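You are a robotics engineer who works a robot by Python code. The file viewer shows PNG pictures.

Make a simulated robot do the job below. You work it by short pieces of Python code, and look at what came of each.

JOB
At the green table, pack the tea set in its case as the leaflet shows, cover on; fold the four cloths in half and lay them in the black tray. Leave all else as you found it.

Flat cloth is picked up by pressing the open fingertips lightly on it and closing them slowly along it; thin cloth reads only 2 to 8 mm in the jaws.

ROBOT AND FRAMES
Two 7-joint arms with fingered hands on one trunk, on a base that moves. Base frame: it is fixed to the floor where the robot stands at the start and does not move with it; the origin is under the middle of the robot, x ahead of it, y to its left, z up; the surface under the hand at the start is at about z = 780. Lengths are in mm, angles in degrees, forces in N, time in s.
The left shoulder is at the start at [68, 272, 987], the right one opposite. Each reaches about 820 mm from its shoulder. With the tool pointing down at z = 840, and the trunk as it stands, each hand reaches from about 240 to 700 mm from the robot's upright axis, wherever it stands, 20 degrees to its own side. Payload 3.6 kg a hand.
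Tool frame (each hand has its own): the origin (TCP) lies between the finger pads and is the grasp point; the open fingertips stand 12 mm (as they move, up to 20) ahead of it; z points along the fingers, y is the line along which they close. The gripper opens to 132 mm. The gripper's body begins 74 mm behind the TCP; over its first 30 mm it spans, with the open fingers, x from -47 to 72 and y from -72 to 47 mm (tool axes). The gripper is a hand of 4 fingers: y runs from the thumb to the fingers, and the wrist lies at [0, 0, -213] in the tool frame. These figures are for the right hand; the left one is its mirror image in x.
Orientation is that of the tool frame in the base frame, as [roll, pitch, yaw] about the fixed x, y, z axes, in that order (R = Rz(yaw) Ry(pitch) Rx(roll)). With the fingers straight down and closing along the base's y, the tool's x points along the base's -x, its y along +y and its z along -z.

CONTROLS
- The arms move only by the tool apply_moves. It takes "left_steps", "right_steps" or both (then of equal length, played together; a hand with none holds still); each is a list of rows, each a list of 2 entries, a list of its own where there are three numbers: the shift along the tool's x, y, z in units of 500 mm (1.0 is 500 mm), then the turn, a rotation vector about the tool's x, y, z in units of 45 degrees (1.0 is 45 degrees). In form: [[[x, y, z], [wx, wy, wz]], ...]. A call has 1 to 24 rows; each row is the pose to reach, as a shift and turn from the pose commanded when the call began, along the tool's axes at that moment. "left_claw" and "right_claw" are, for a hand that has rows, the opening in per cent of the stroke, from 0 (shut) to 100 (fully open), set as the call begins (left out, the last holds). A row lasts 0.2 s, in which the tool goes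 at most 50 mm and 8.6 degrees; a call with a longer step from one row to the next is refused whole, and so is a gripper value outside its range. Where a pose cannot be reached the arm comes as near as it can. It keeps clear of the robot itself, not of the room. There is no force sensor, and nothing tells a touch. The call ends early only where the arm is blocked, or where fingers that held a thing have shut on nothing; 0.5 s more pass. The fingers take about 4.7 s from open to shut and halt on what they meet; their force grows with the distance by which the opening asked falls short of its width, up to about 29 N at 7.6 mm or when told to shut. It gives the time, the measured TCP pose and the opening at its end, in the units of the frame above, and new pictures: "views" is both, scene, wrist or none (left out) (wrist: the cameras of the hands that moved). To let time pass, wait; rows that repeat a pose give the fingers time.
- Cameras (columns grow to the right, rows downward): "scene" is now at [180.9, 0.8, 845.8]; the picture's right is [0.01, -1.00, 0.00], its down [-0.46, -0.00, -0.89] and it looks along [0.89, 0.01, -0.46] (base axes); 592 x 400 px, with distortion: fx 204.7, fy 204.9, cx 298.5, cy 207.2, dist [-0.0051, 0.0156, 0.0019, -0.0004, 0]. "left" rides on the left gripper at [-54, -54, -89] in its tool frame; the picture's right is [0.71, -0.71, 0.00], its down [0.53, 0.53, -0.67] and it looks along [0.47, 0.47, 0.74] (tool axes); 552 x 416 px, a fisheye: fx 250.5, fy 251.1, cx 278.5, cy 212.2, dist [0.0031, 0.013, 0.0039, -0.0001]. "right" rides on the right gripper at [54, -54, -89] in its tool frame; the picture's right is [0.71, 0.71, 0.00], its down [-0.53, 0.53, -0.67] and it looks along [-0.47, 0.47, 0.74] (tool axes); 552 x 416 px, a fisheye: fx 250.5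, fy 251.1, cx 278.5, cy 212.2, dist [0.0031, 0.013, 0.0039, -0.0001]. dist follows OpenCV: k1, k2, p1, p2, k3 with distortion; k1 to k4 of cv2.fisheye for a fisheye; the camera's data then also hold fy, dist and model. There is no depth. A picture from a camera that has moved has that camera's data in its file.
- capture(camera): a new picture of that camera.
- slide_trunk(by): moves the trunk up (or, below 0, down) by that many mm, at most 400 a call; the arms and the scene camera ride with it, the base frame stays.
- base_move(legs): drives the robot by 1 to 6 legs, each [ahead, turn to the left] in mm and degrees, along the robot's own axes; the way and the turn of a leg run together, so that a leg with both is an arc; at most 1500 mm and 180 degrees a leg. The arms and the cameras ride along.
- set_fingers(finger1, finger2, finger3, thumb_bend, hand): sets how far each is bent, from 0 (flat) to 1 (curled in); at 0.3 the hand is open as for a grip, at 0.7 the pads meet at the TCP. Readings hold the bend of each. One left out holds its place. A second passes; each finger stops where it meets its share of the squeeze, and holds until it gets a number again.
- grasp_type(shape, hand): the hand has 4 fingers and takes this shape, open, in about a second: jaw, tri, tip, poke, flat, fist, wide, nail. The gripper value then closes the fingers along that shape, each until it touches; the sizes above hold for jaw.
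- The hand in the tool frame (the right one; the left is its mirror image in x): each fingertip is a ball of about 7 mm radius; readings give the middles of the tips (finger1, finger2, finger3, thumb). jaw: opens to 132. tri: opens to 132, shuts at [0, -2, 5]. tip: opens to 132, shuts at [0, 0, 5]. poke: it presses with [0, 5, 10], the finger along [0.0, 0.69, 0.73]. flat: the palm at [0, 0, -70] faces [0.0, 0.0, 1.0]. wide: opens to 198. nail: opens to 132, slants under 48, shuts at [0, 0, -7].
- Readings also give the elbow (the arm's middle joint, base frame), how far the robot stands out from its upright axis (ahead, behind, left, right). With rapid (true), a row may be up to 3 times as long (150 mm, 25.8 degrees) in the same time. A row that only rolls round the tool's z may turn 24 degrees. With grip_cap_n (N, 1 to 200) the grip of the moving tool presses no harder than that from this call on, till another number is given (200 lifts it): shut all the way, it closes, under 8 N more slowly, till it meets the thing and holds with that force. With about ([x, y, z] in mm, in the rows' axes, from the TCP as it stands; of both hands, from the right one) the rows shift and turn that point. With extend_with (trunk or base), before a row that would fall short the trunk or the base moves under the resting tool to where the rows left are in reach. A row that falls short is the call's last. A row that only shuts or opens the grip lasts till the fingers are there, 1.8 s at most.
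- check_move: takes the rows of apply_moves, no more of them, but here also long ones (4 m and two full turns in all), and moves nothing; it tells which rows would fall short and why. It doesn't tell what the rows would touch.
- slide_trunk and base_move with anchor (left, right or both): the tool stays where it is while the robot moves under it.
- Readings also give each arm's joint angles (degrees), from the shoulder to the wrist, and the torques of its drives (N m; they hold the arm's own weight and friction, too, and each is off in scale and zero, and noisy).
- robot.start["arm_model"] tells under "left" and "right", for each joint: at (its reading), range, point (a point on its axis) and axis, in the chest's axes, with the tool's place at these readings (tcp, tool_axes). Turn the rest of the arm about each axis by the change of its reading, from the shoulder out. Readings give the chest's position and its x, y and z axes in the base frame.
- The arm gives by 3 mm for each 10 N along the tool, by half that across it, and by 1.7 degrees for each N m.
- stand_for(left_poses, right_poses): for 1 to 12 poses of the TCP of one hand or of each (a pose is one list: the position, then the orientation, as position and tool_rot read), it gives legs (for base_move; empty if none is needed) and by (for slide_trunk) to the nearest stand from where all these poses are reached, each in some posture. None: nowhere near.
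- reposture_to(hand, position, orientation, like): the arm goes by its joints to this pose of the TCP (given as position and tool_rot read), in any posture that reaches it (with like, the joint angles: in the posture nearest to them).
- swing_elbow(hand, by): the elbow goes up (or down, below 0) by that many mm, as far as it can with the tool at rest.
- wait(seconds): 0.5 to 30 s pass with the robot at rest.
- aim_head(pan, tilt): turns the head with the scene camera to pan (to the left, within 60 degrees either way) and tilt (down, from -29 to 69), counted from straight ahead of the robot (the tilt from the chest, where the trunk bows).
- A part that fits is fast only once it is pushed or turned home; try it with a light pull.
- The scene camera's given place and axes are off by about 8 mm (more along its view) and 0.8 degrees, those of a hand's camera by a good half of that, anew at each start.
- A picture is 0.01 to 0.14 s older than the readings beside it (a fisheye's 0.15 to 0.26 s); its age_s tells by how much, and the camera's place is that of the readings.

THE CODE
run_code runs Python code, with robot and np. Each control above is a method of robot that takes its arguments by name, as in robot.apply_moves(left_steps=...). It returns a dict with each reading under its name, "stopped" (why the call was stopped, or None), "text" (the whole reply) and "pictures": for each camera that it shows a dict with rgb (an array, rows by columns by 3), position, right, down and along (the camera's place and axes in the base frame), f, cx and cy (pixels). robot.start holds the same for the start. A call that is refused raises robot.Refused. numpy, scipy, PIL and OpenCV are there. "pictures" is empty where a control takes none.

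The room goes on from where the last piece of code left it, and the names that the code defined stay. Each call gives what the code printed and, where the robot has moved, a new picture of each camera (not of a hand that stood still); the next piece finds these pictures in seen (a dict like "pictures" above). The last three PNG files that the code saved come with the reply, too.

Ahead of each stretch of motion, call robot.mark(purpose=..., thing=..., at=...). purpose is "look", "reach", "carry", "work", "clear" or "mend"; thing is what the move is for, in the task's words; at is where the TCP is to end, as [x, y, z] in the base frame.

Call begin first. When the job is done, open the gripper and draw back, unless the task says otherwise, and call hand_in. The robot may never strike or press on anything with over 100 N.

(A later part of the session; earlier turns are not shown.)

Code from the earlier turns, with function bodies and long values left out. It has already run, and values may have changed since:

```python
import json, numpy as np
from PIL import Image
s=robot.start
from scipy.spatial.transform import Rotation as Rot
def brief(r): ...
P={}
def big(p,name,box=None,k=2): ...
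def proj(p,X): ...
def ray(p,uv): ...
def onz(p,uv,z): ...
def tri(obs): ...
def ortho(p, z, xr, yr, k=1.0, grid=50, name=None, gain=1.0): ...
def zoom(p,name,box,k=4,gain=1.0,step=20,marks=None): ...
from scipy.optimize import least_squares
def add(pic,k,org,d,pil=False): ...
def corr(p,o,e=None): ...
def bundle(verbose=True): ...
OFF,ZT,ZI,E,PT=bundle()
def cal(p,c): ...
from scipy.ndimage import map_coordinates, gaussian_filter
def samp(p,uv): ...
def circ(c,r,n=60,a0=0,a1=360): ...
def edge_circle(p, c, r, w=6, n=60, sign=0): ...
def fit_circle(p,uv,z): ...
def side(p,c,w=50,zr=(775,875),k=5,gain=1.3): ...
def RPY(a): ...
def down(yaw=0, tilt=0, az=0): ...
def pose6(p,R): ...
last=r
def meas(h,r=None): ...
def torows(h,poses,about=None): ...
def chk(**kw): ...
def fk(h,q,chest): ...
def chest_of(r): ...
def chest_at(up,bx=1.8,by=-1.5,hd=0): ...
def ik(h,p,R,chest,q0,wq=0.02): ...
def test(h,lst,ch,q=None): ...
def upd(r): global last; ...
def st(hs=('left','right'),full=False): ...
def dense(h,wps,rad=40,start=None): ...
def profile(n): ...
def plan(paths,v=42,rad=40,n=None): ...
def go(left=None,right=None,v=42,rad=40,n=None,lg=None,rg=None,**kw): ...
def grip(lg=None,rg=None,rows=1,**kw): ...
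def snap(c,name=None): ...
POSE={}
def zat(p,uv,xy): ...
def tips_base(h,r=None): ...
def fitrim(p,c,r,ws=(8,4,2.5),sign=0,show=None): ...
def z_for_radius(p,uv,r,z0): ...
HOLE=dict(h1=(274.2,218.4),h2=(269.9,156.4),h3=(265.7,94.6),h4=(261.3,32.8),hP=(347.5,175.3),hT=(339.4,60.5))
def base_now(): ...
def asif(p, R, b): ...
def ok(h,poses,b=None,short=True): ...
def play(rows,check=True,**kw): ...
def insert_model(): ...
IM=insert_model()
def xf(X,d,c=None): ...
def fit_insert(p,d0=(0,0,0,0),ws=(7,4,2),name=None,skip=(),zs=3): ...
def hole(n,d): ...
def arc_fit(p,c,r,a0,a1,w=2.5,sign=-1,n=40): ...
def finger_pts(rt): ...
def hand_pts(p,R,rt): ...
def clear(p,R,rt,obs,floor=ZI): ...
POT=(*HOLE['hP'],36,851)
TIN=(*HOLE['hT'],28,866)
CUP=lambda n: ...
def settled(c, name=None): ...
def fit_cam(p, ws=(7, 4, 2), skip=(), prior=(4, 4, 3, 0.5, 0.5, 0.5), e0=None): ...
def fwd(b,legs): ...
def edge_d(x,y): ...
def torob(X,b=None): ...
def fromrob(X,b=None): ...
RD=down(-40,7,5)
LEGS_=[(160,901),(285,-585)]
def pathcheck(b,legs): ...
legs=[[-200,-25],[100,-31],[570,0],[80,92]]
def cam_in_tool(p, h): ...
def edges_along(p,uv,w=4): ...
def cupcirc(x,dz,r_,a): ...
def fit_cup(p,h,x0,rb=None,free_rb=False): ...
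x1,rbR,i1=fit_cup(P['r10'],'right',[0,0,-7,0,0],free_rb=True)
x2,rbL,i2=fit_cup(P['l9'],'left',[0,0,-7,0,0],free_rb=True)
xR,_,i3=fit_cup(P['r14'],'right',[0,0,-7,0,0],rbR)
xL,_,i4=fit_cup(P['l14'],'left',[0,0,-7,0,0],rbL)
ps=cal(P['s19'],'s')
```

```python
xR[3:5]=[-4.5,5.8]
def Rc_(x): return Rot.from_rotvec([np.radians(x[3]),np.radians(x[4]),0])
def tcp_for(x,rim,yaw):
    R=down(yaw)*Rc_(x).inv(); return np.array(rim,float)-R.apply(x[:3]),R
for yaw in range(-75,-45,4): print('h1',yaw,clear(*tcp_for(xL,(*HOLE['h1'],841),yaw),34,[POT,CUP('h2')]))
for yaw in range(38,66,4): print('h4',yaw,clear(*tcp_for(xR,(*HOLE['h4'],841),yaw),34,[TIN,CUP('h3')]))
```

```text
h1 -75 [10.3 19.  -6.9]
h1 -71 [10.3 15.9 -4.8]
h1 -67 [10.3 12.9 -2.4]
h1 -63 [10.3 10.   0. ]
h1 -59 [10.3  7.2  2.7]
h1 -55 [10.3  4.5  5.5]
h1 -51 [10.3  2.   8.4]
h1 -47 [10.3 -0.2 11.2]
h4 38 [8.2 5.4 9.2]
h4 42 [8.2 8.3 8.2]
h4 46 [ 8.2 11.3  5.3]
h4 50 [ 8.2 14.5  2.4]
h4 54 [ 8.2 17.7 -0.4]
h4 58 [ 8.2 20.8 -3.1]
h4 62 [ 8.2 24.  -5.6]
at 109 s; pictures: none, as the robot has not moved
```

```python
pL,RL=tcp_for(xL,(HOLE['h1'][0]+3,HOLE['h1'][1],866),-54); pR,RR=tcp_for(xR,(HOLE['h4'][0]+2,HOLE['h4'][1]+1.5,866),42)
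print(pL,pR)
robot.mark(purpose="carry",thing="two cups",at=pR.round().tolist())
go(left=[(pL+[5,10,60],RL),(pL,RL)],right=[([340,-130,945],RR),(pR+[0,-8,45],RR),(pR,RR)],rad=30,hold=1)
st()
pl=snap('left','l15'); pr=snap('right','r15'); ps=snap('scene','s20')
ql,ul=fit_cam(pl,skip=('hP','hT','h2','h3','h4'),e0=(-3,0,2,0,0,0)); qr,ur=fit_cam(pr,skip=('hP','hT','h2','h3'),e0=(-2,-1,2,0,0,0)); qs,us=fit_cam(ps,skip=('hP','hT','h2','h3'))
Image.fromarray(np.hstack([zoom(pl,None,(120,0,440,300),2.4,1.6,marks=proj(ql,IM[0])),zoom(pr,None,(120,0,440,300),2.4,1.8,marks=proj(qr,IM[0]))])).save('a.png')
Image.fromarray(np.hstack([side(qs,HOLE[n],w=50,zr=(780,895),k=6) for n in ('h1','h4')])).save('b.png')
```

```text
[275.11700168 218.12231494 860.30149958] [262.00821568  36.40073094 859.12451218]
left [275.3, 218.1, 860.0] [175.8, 3.7, 126.0] gap 38.4 q [73.0, 67.0, -62.0, 138.0, -95.0, 90.0, -62.0] elbow [183.0, 501.0, 1069.0]
right [261.5, 36.8, 858.7] [-175.3, 5.9, -137.7] gap 41.7 q [95.0, 17.0, -74.0, 112.0, 83.0, -92.0, -14.0] elbow [342.0, -233.0, 1079.0]
t 112.2 base [-45.0, -23.6, 5.0] chest [-28.5, -24.7, 1056.5] out [430.0, 260.0, 570.0, 340.0]
cam e [-5.52  0.6   0.89 -0.61  0.02 -0.47] n 37 {np.str_('e0'): (8, 0.1), np.str_('e2'): (10, 0.1), np.str_('e3'): (11, 0.08), np.str_('h1'): (8, 0.11)}
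cam e [-2.37 -1.44  1.28 -0.26  0.21  0.32] n 101 {np.str_('e0'): (9, 0.12), np.str_('e1'): (30, 0.11), np.str_('e2'): (20, 0.12), np.str_('e3'): (11, 1.16), np.str_('h1'): (13, 0.95), np.str_('h4'): (18, 0.46)}
cam e [ 0.81  0.17  0.98 -0.18  0.2  -0.04] n 110 {np.str_('e0'): (7, 0.71), np.str_('e1'): (11, 0.19), np.str_('e2'): (30, 0.29), np.str_('e3'): (13, 0.61), np.str_('h1'): (24, 0.39), np.str_('h4'): (25, 0.23)}
at 112 s; pictures: scene, right, left, a.png, b.png
```

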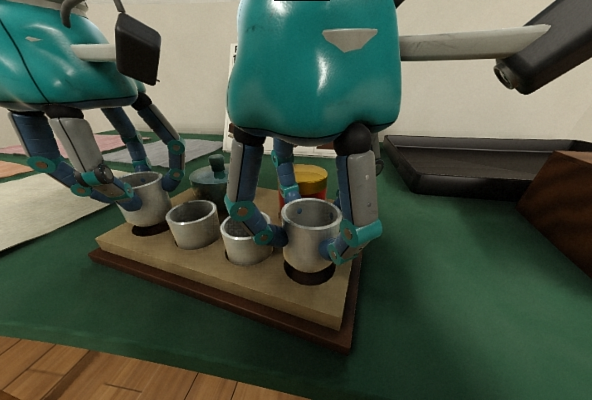

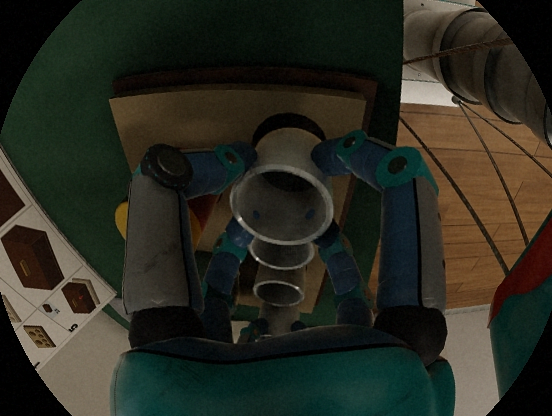

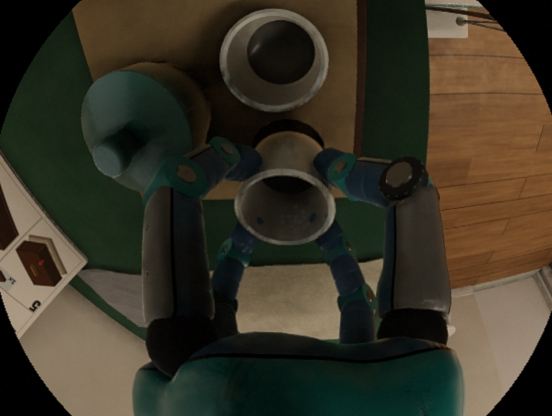

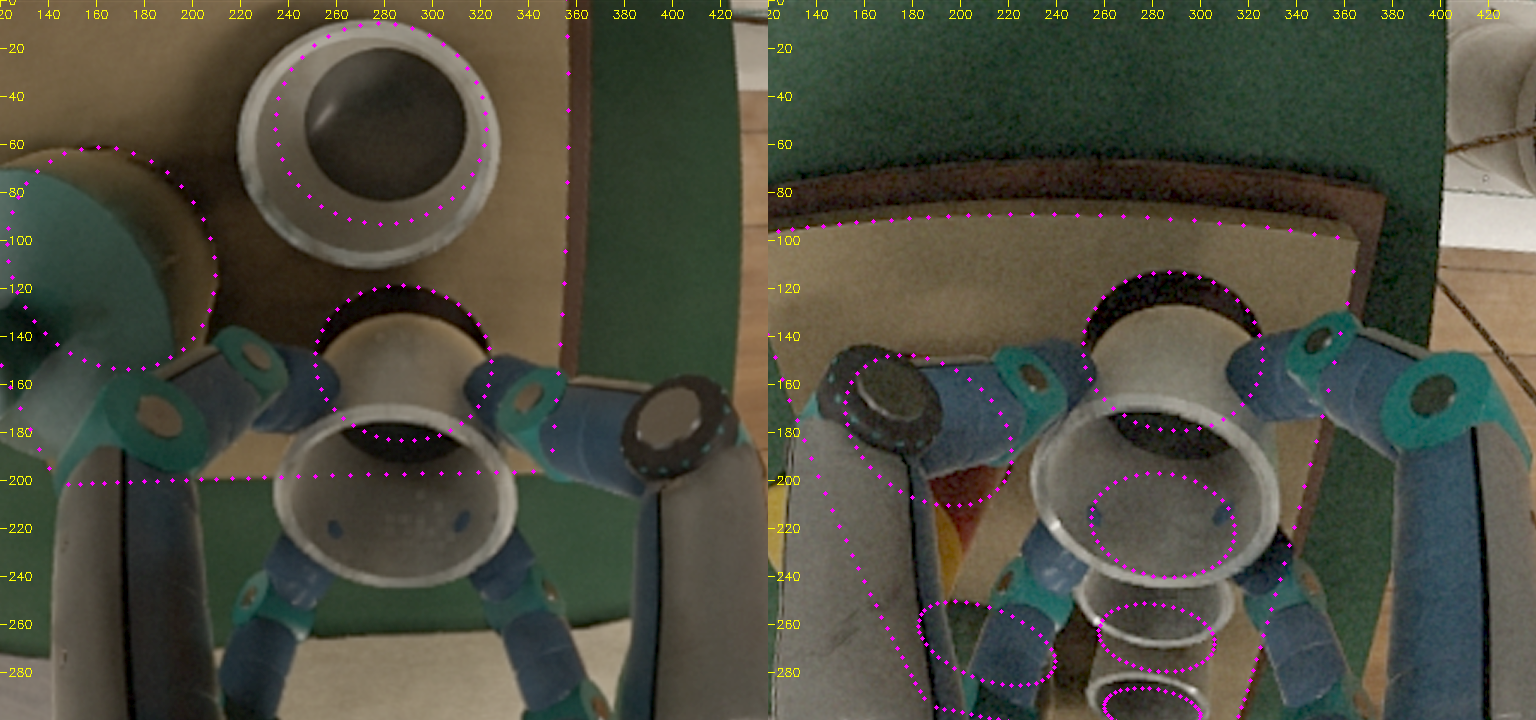

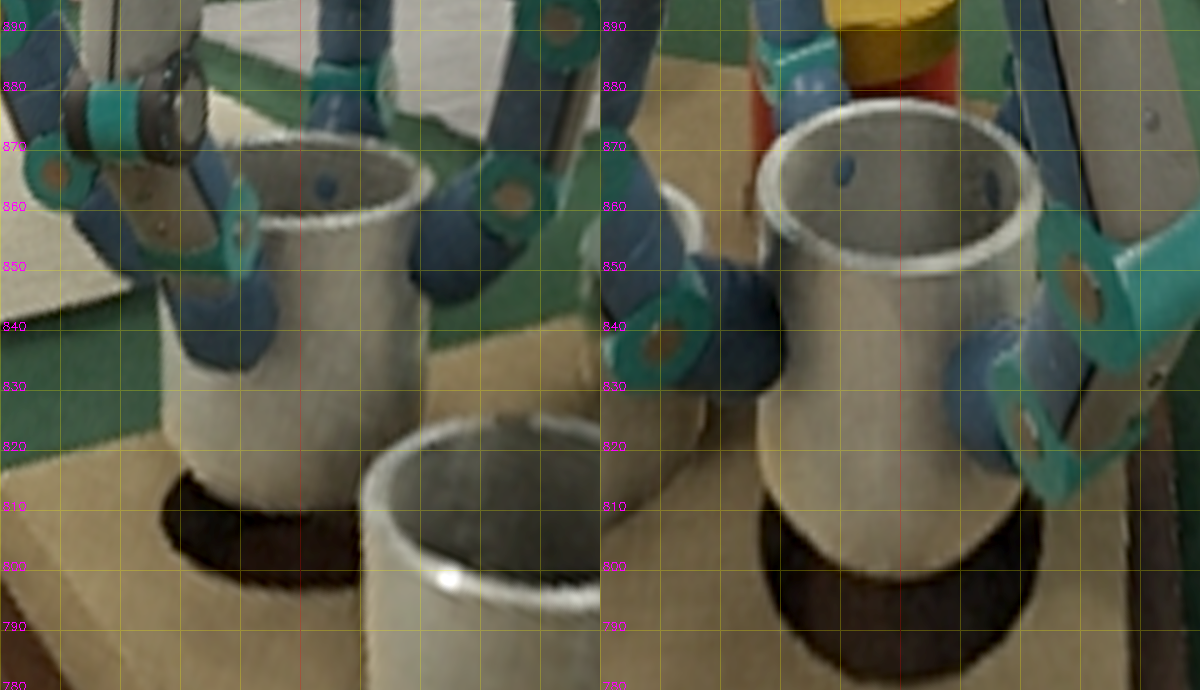

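```python
def tool_to_world(q,h,p):
    qt=cam_in_tool(p,h); Rt=np.stack([qt['right'],qt['down'],qt['along']],1); Rw=np.stack([q['right'],q['down'],q['along']],1)
    return lambda X:(Rw@Rt.T@(np.array(X)-qt['position']))+q['position']
for h,q,nm,x0,rb,hn in (('left',ql,'l15',xL,rbL,'h1'),('right',qr,'r15',xR,rbR,'h4')):
    x,_,im=fit_cup(P[nm],h,x0,rb); T=tool_to_world(q,h,P[nm])
    print(h,'rim',np.round(T(x[:3]),1),'bottom',np.round(T(x[:3]+Rc_(x).apply([0,0,46])),1),'hole',HOLE[hn])
```

```text
left [-1.79  1.92 -6.05  3.89  3.59] rb 20.82 med 0.19
left rim [271.9 217.9 866.2] bottom [272.2 217.4 820.2] hole (274.2, 218.4)
right [ 0.58 -4.71 -7.44 -6.72  6.2 ] rb 21.23 med 0.19
right rim [259.   32.1 867.3] bottom [257.6  32.9 821.3] hole (261.3, 32.8)
at 112 s; pictures: none, as the robot has not moved
```

```python
a=meas('left')[0]+[1.8,0.9,0]; b=meas('right')[0]+[3.0,0.2,0]
robot.mark(purpose="carry",thing="two cups",at=(b-[0,0,25]).round().tolist())
go(left=[(a-[0,0,4],RL),(a-[0,0,25.5],RL)],right=[(b-[0,0,4],RR),(b-[0,0,25],RR)],v=9,rad=4)
st()
ps=snap('scene','s21'); qs=corr(ps,np.zeros(6),np.array([.8,.2,1,-.18,.2,0]))
Image.fromarray(np.hstack([side(qs,HOLE[n],w=50,zr=(770,885),k=6) for n in ('h1','h4')])).save('b.png')
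```

```text
left [276.9, 219.2, 835.3] [175.4, 3.9, 126.0] gap 38.4 q [71.0, 66.0, -65.0, 138.0, -100.0, 87.0, -62.0] elbow [182.0, 501.0, 1058.0]
right [264.2, 37.0, 833.9] [-175.6, 5.9, -137.7] gap 41.7 q [93.0, 17.0, -77.0, 111.0, 80.0, -90.0, -15.0] elbow [342.0, -234.0, 1064.0]
t 113.7 base [-45.0, -23.6, 5.0] chest [-28.5, -24.6, 1056.4] out [430.0, 260.0, 570.0, 340.0]
at 114 s; pictures: scene, right, left, b.png
```

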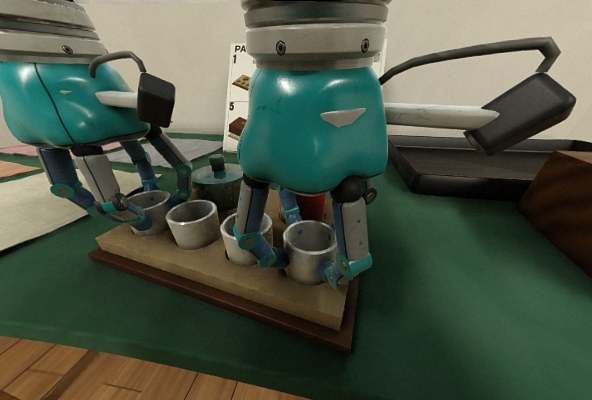

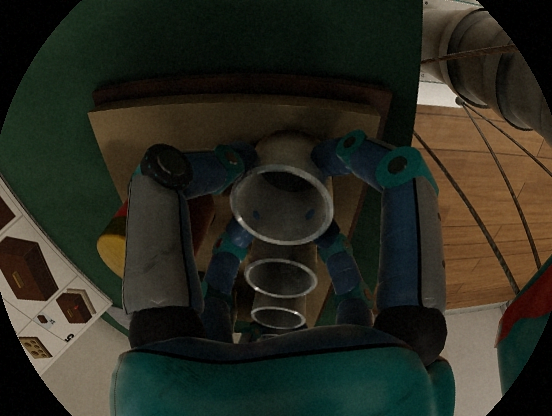

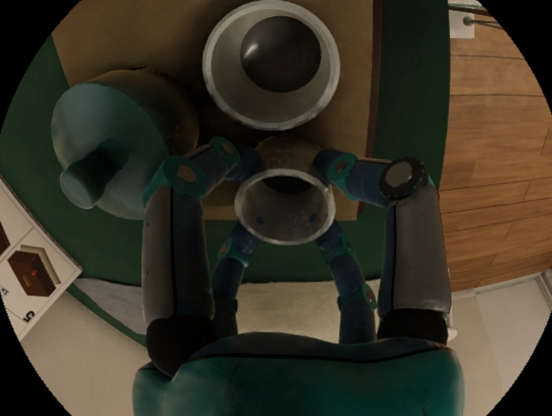

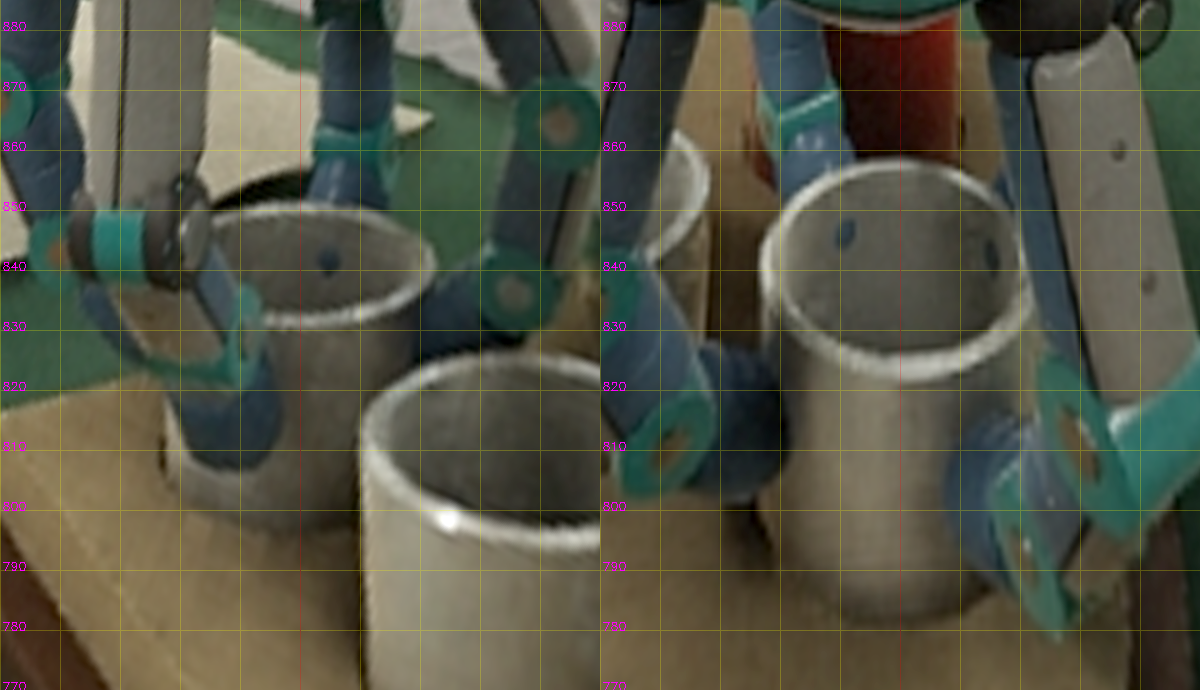

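```python
robot.mark(purpose="clear",thing="two cups",at=[264,37,900])
grip(lg=50,rg=52)
a=meas('left')[0]; b=meas('right')[0]
robot.mark(purpose="reach",thing="cover",at=[384,-373,940])
go(left=[(a+[0,0,55],RL),(a+[10,40,90],down(-50)),([330,440,940],down(-80))],right=[(b+[0,0,55],RR),(b+[15,-40,100],down(45)),([384,-373,945],down(84.6))],rad=25)
go(right=[([384,-373,925],down(84.6))],rg=104,n=3,hold=1)
st()
ps=snap('scene','s22'); pr=snap('right','r16')
big(P['s22'],'a.png',(60,120,420,370),4)
ortho(pr,895,(300,470),(-470,-280),5,grid=10,gain=1.6,name='b.png');
```

```text
left [330.7, 440.5, 939.8] [-179.9, 0.4, 100.1] gap 49.2 q [67.0, 93.0, -52.0, 108.0, -78.0, 94.0, -141.0] elbow [65.0, 554.0, 1126.0]
right [382.9, -372.5, 924.9] [179.9, -0.1, -95.3] gap 103.8 q [65.0, 89.0, -48.0, 117.0, 101.0, -95.0, -124.0] elbow [177.0, -574.0, 1112.0]
t 119.6 base [-45.0, -23.6, 5.0] chest [-28.6, -24.7, 1056.1] out [470.0, 260.0, 640.0, 640.0]
at 120 s; pictures: scene, right, left, a.png, b.png
```

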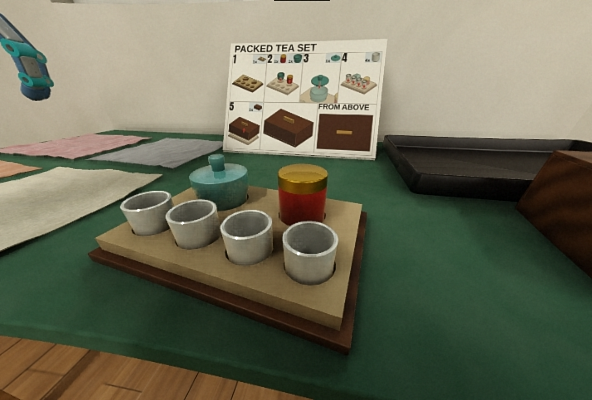

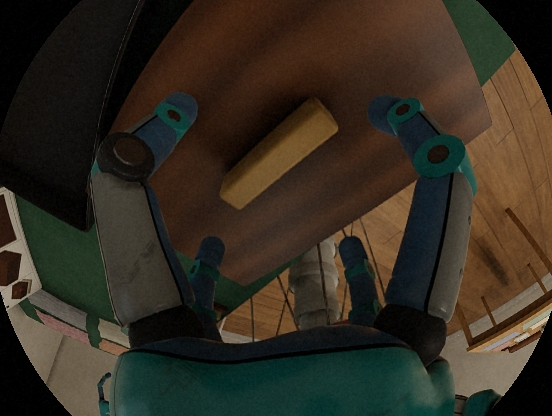

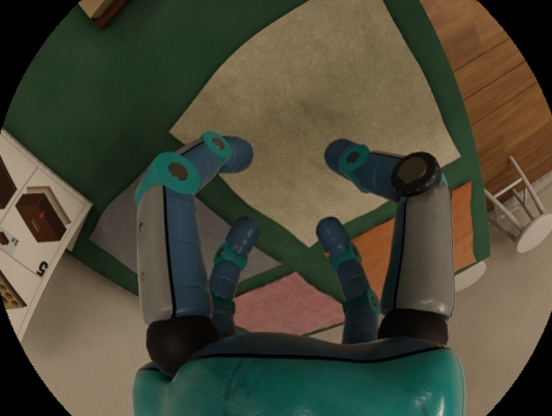

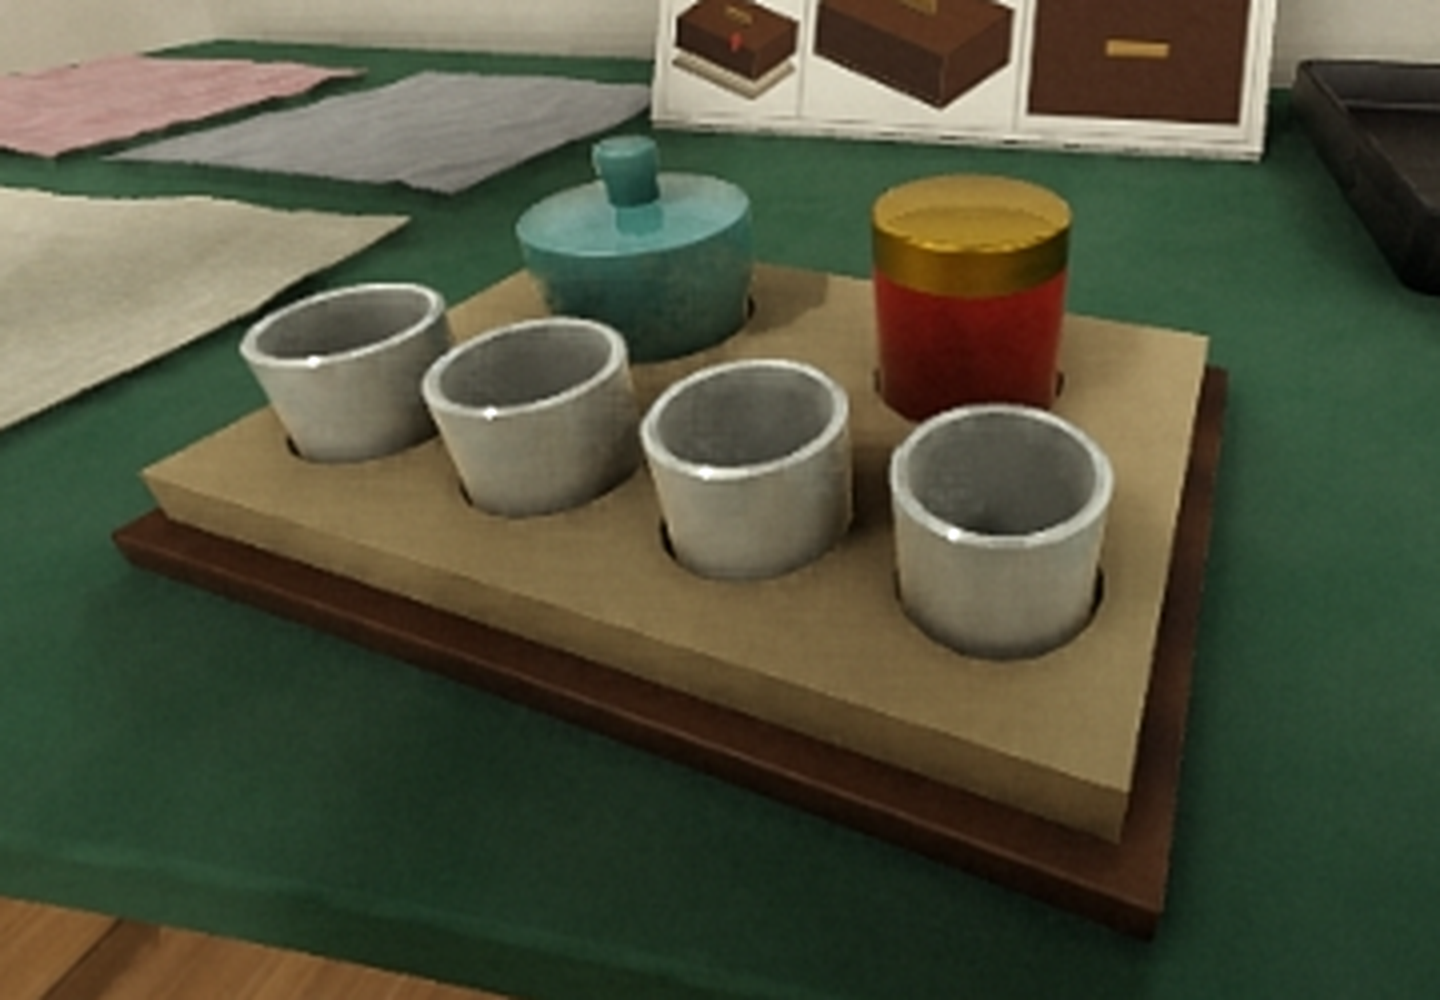

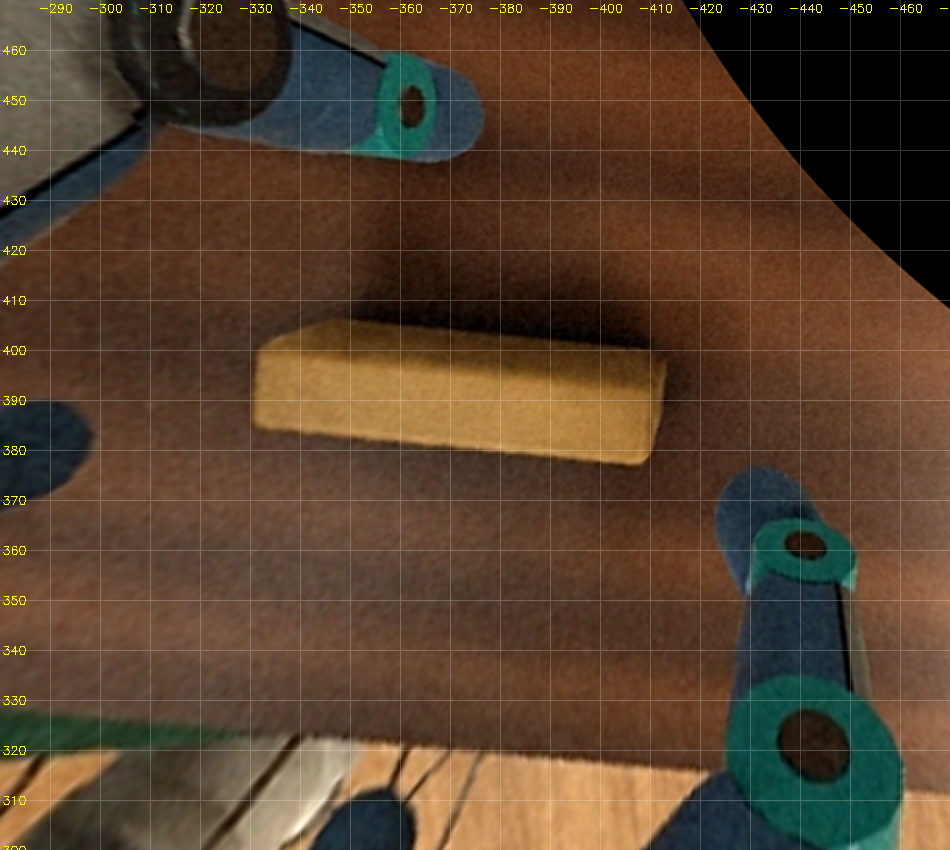

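```python
zoom(pr,'a.png',(200,90,520,310),4.5,1.6)
for z in (868,871): 
    A,B=onz(pr,(245.5,288),z),onz(pr,(492.5,125),z); print(z,A,B,np.linalg.norm(A-B))
RK=down(84.4)
robot.mark(purpose="reach",thing="cover",at=[388.3,-371,886])
go(right=[([388.3,-371,915],RK),([388.3,-371,886],RK)],v=18,rad=8)
grip(rg=0,grip_cap_n=200); st(('right',),True)
```

```text
868 [ 303.60406796 -213.14623347  868.        ] [ 281.09984415 -498.17982012  868.        ] 285.9205931880562
871 [ 306.26402599 -217.5767994   871.        ] [ 284.22431216 -496.72700411  871.        ] 280.0189025281412
right [389.3, -371.1, 885.9] [-179.8, 0.2, -95.9] gap 33.0 q [61.0, 87.0, -50.0, 117.0, 96.0, -90.0, -124.0] elbow [181.0, -574.0, 1096.0]
   tips [[43.5, -0.1, 5.0], [-1.1, 14.4, 5.6], [-43.4, 1.2, 4.9], [-0.2, -10.7, 4.4]] bend [0.48, 0.66, 0.48, 0.66] tau [8.12, 8.35, 6.51, -0.5, 0.21, -0.11, 0.0]
t 124.8 base [-45.0, -23.6, 5.0] chest [-28.5, -24.8, 1056.0] out [470.0, 260.0, 640.0, 640.0]
at 125 s; pictures: scene, right, a.png
```

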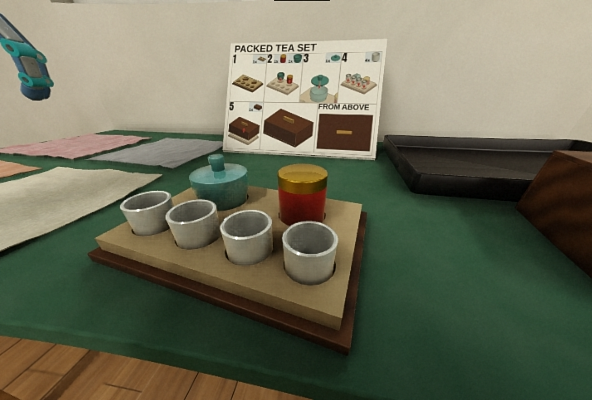

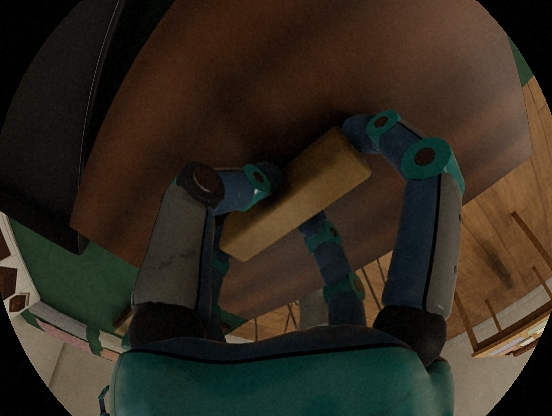

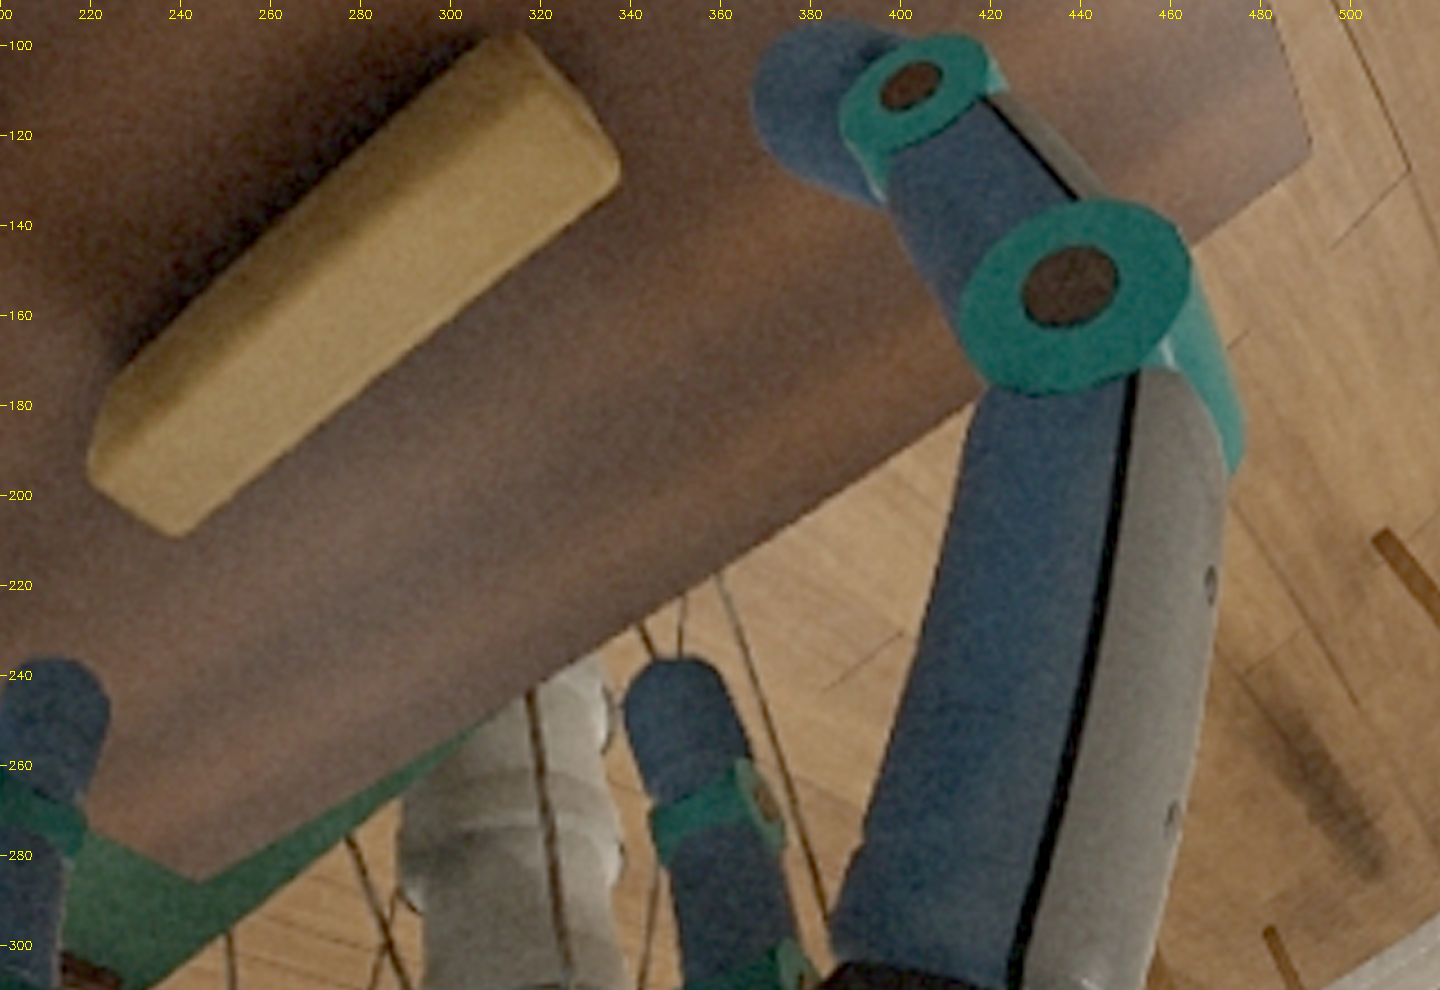

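```python
P['r17']=seen['right']; POSE['r17']=last
RK2=down(85.8)
robot.mark(purpose="carry",thing="cover",at=[312.5,123,990])
go(right=[([389,-371,1000],RK),([312.5,123,1000],RK2),([312.5,123,988],RK2)],v=32,rad=45,hold=1)
st(('right',),True)
r=upd(robot.aim_head(pan=24,tilt=22))
```

```text
STOPPED: stopped in row 8 (right hand): the held thing left the tool; the commanded pose is now the measured one
right [374.8, -281.1, 1000.5] [179.7, -0.2, -95.2] gap 8.1 q [84.0, 76.0, -52.0, 116.0, 109.0, -104.0, -108.0] elbow [241.0, -525.0, 1135.0]
   tips [[21.1, -0.8, 5.6], [0.1, 6.7, 6.7], [-20.5, 0.7, 5.3], [0.3, -6.1, 6.2]] bend [0.62, 0.7, 0.62, 0.7] tau [9.26, 4.19, 5.66, -1.44, -0.05, 0.08, 0.0]
t 126.7 base [-45.0, -23.6, 5.0] chest [-28.3, -24.5, 1056.4] out [480.0, 260.0, 640.0, 590.0]
at 128 s; pictures: scene, right
```

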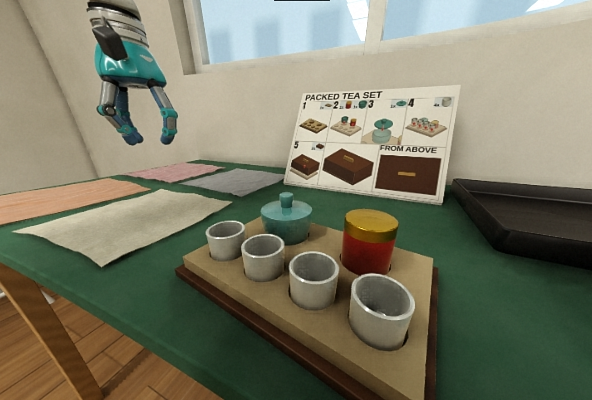

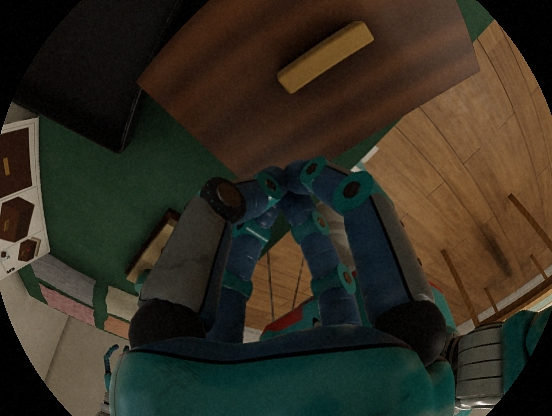

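```python
P['r18']=seen['right']; POSE['r18']=last; P['s23']=seen['scene']
pr=cal(P['r18'],'r')
robot.mark(purpose="look",thing="cover",at=[375,-281,1000])
r=upd(robot.aim_head(pan=-35,tilt=20)); P['s24']=r['pictures']['scene']; ps=cal(P['s24'],'s')
Image.fromarray(np.hstack([ortho(pr,871,(250,550),(-560,-180),1.9,gain=1.6),ortho(cal(P['r17'],'r'),871,(250,550),(-560,-180),1.9,gain=1.6)])).save('a.png')
K0=np.array([[490,-246,871],[305,-228,871],[278,-501,871],[463,-520,871],[305,-227,786],[278,-500,786]])
zoom(ps,'b.png',(150,80,500,320),4,1.5,marks=proj(ps,K0))
zoom(P['r17'],'c.png',(170,90,450,320),5,1.8);
```

```text
at 130 s; pictures: scene, right, a.png, b.png, c.png
```

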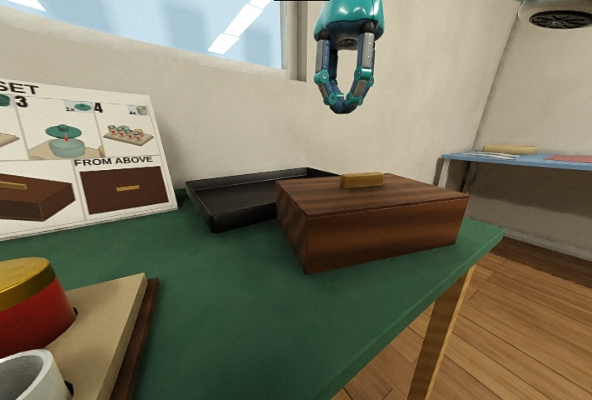

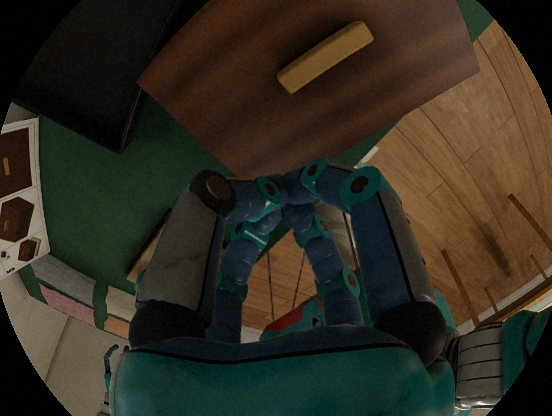

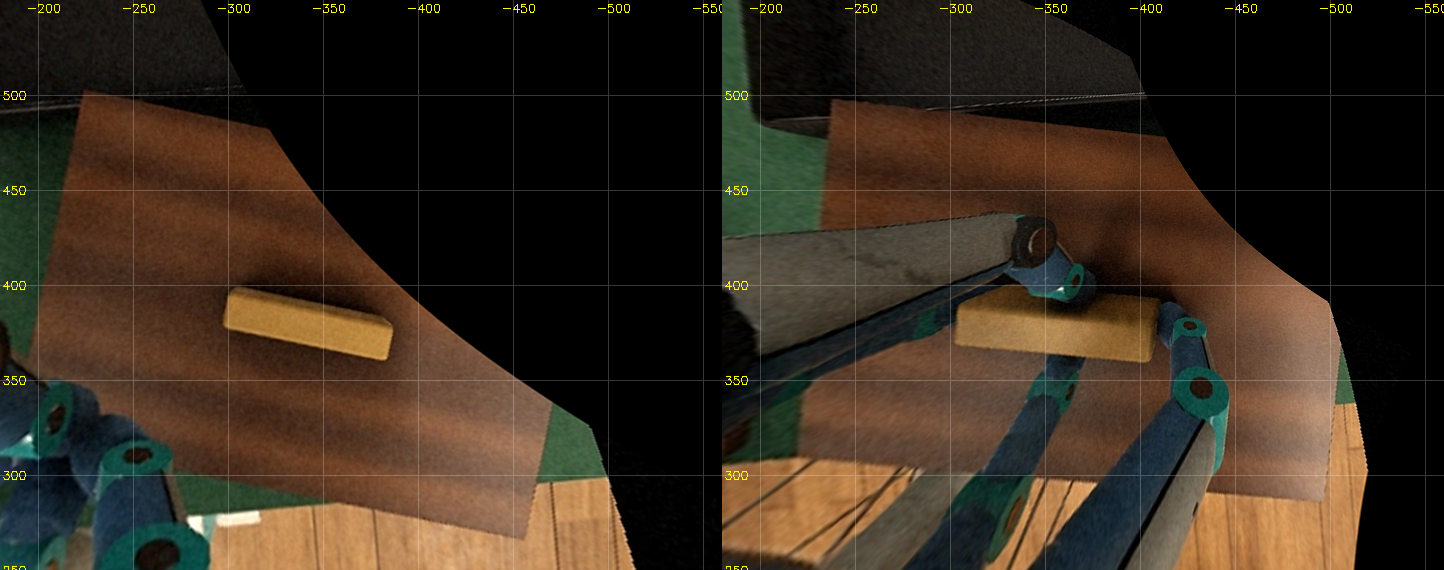

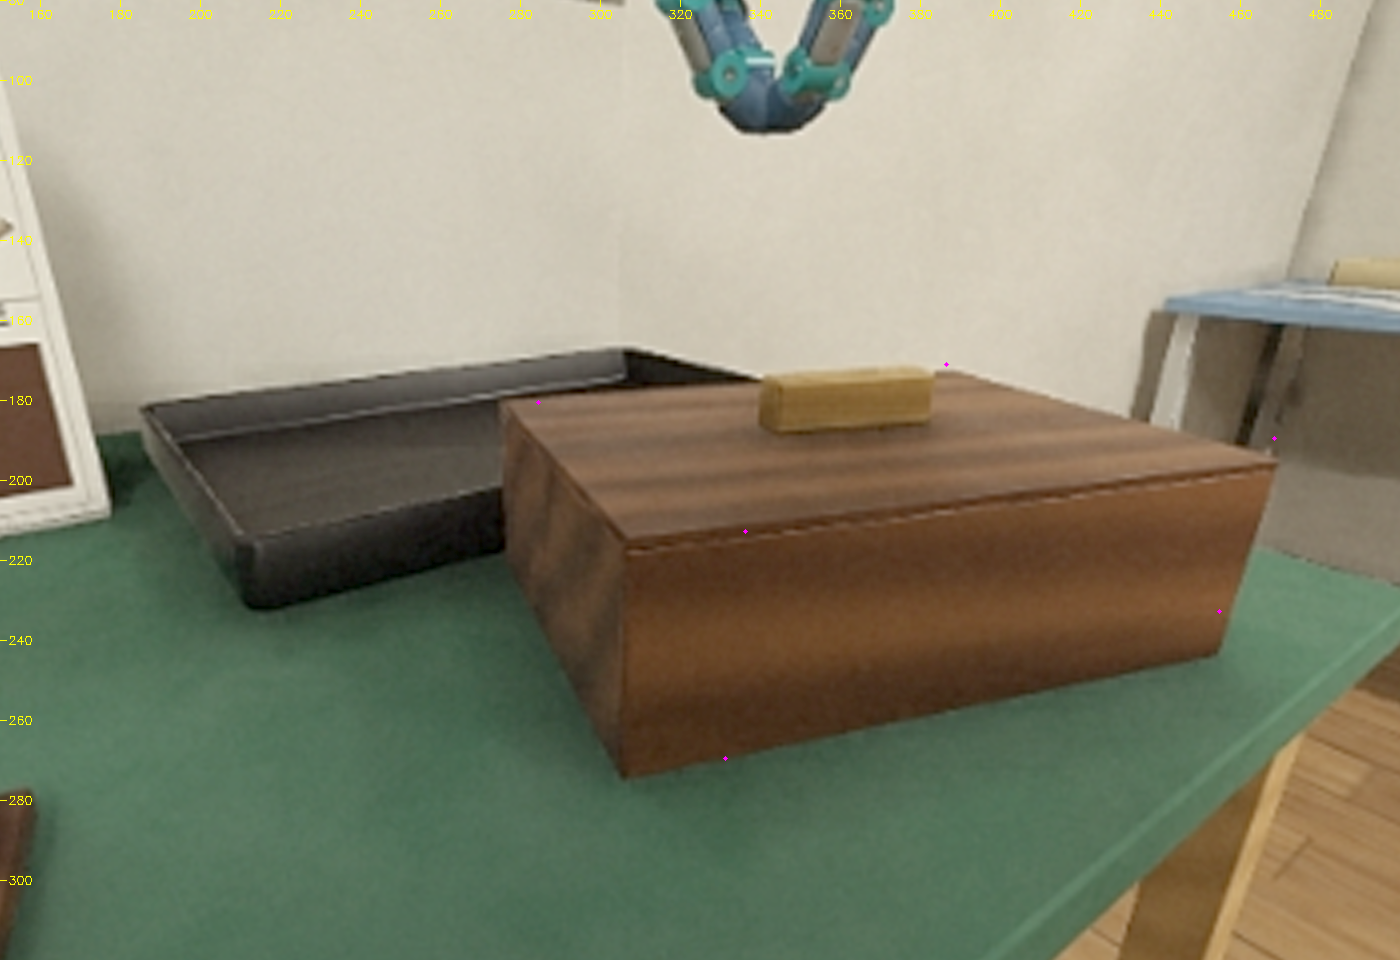

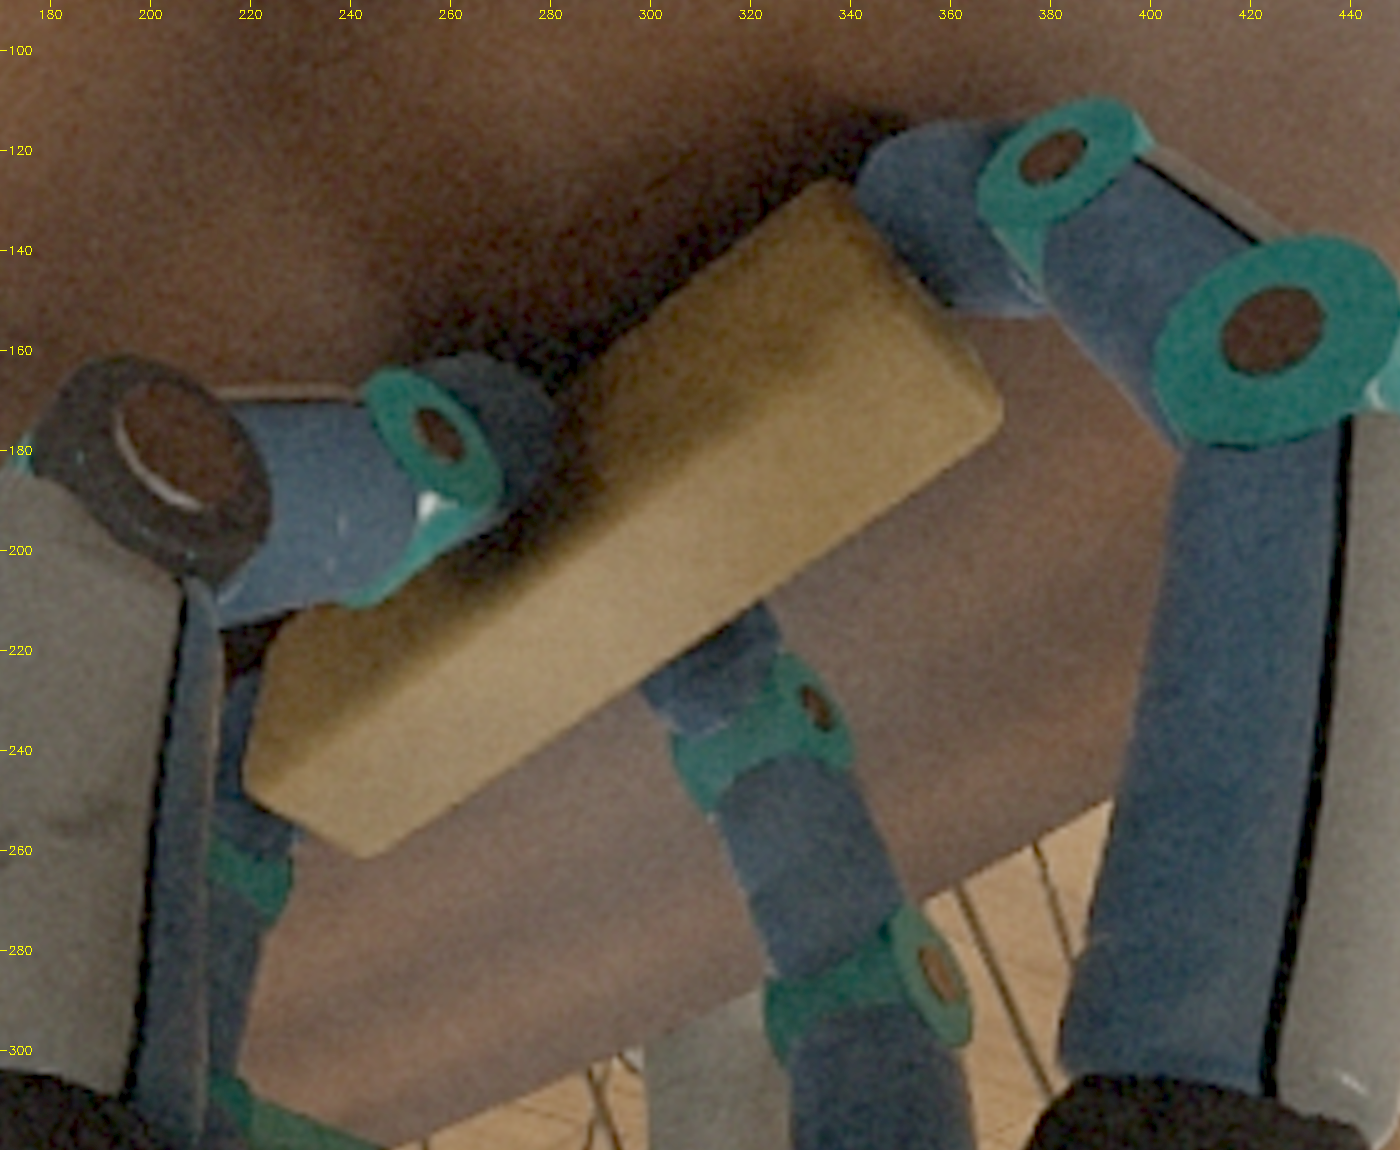

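```python
im=ortho(pr,895,(330,440),(-400,-270),7,grid=10,gain=1.6,name='a.png')
A,B=onz(pr,(138,82),871),onz(pr,(479.5,72),871); print(A,B,(A+B)/2,np.linalg.norm(A-B))
robot.mark(purpose="mend",thing="cover",at=[384,-339,920])
go(right=[([384,-339,940],down(79)),([384,-339,918],down(78.4))],rg=100,v=25,hold=3)
st(('right',),True)
pr=snap('right','r19')
ortho(pr,895,(330,440),(-400,-270),7,grid=10,gain=1.6,name='b.png');
```

```text
[ 500.22247014 -225.34662354  871.        ] [ 264.82783612 -454.50300346  871.        ] [ 382.52515313 -339.9248135   871.        ] 328.51678828750084
right [384.0, -339.2, 918.2] [179.9, -0.2, -101.4] gap 101.8 q [70.0, 84.0, -54.0, 118.0, 100.0, -94.0, -112.0] elbow [200.0, -561.0, 1110.0]
   tips [[56.8, 0.5, 5.3], [0.1, 57.3, 5.3], [-56.7, 0.6, 6.8], [-0.2, -57.4, 6.0]] bend [0.4, 0.39, 0.4, 0.39] tau [9.22, 5.63, 5.92, -0.67, 0.08, -0.02, 0.05]
t 132.0 base [-45.0, -23.6, 5.0] chest [-28.7, -24.8, 1056.4] out [470.0, 260.0, 640.0, 620.0]
at 132 s; pictures: scene, right, a.png, b.png
```

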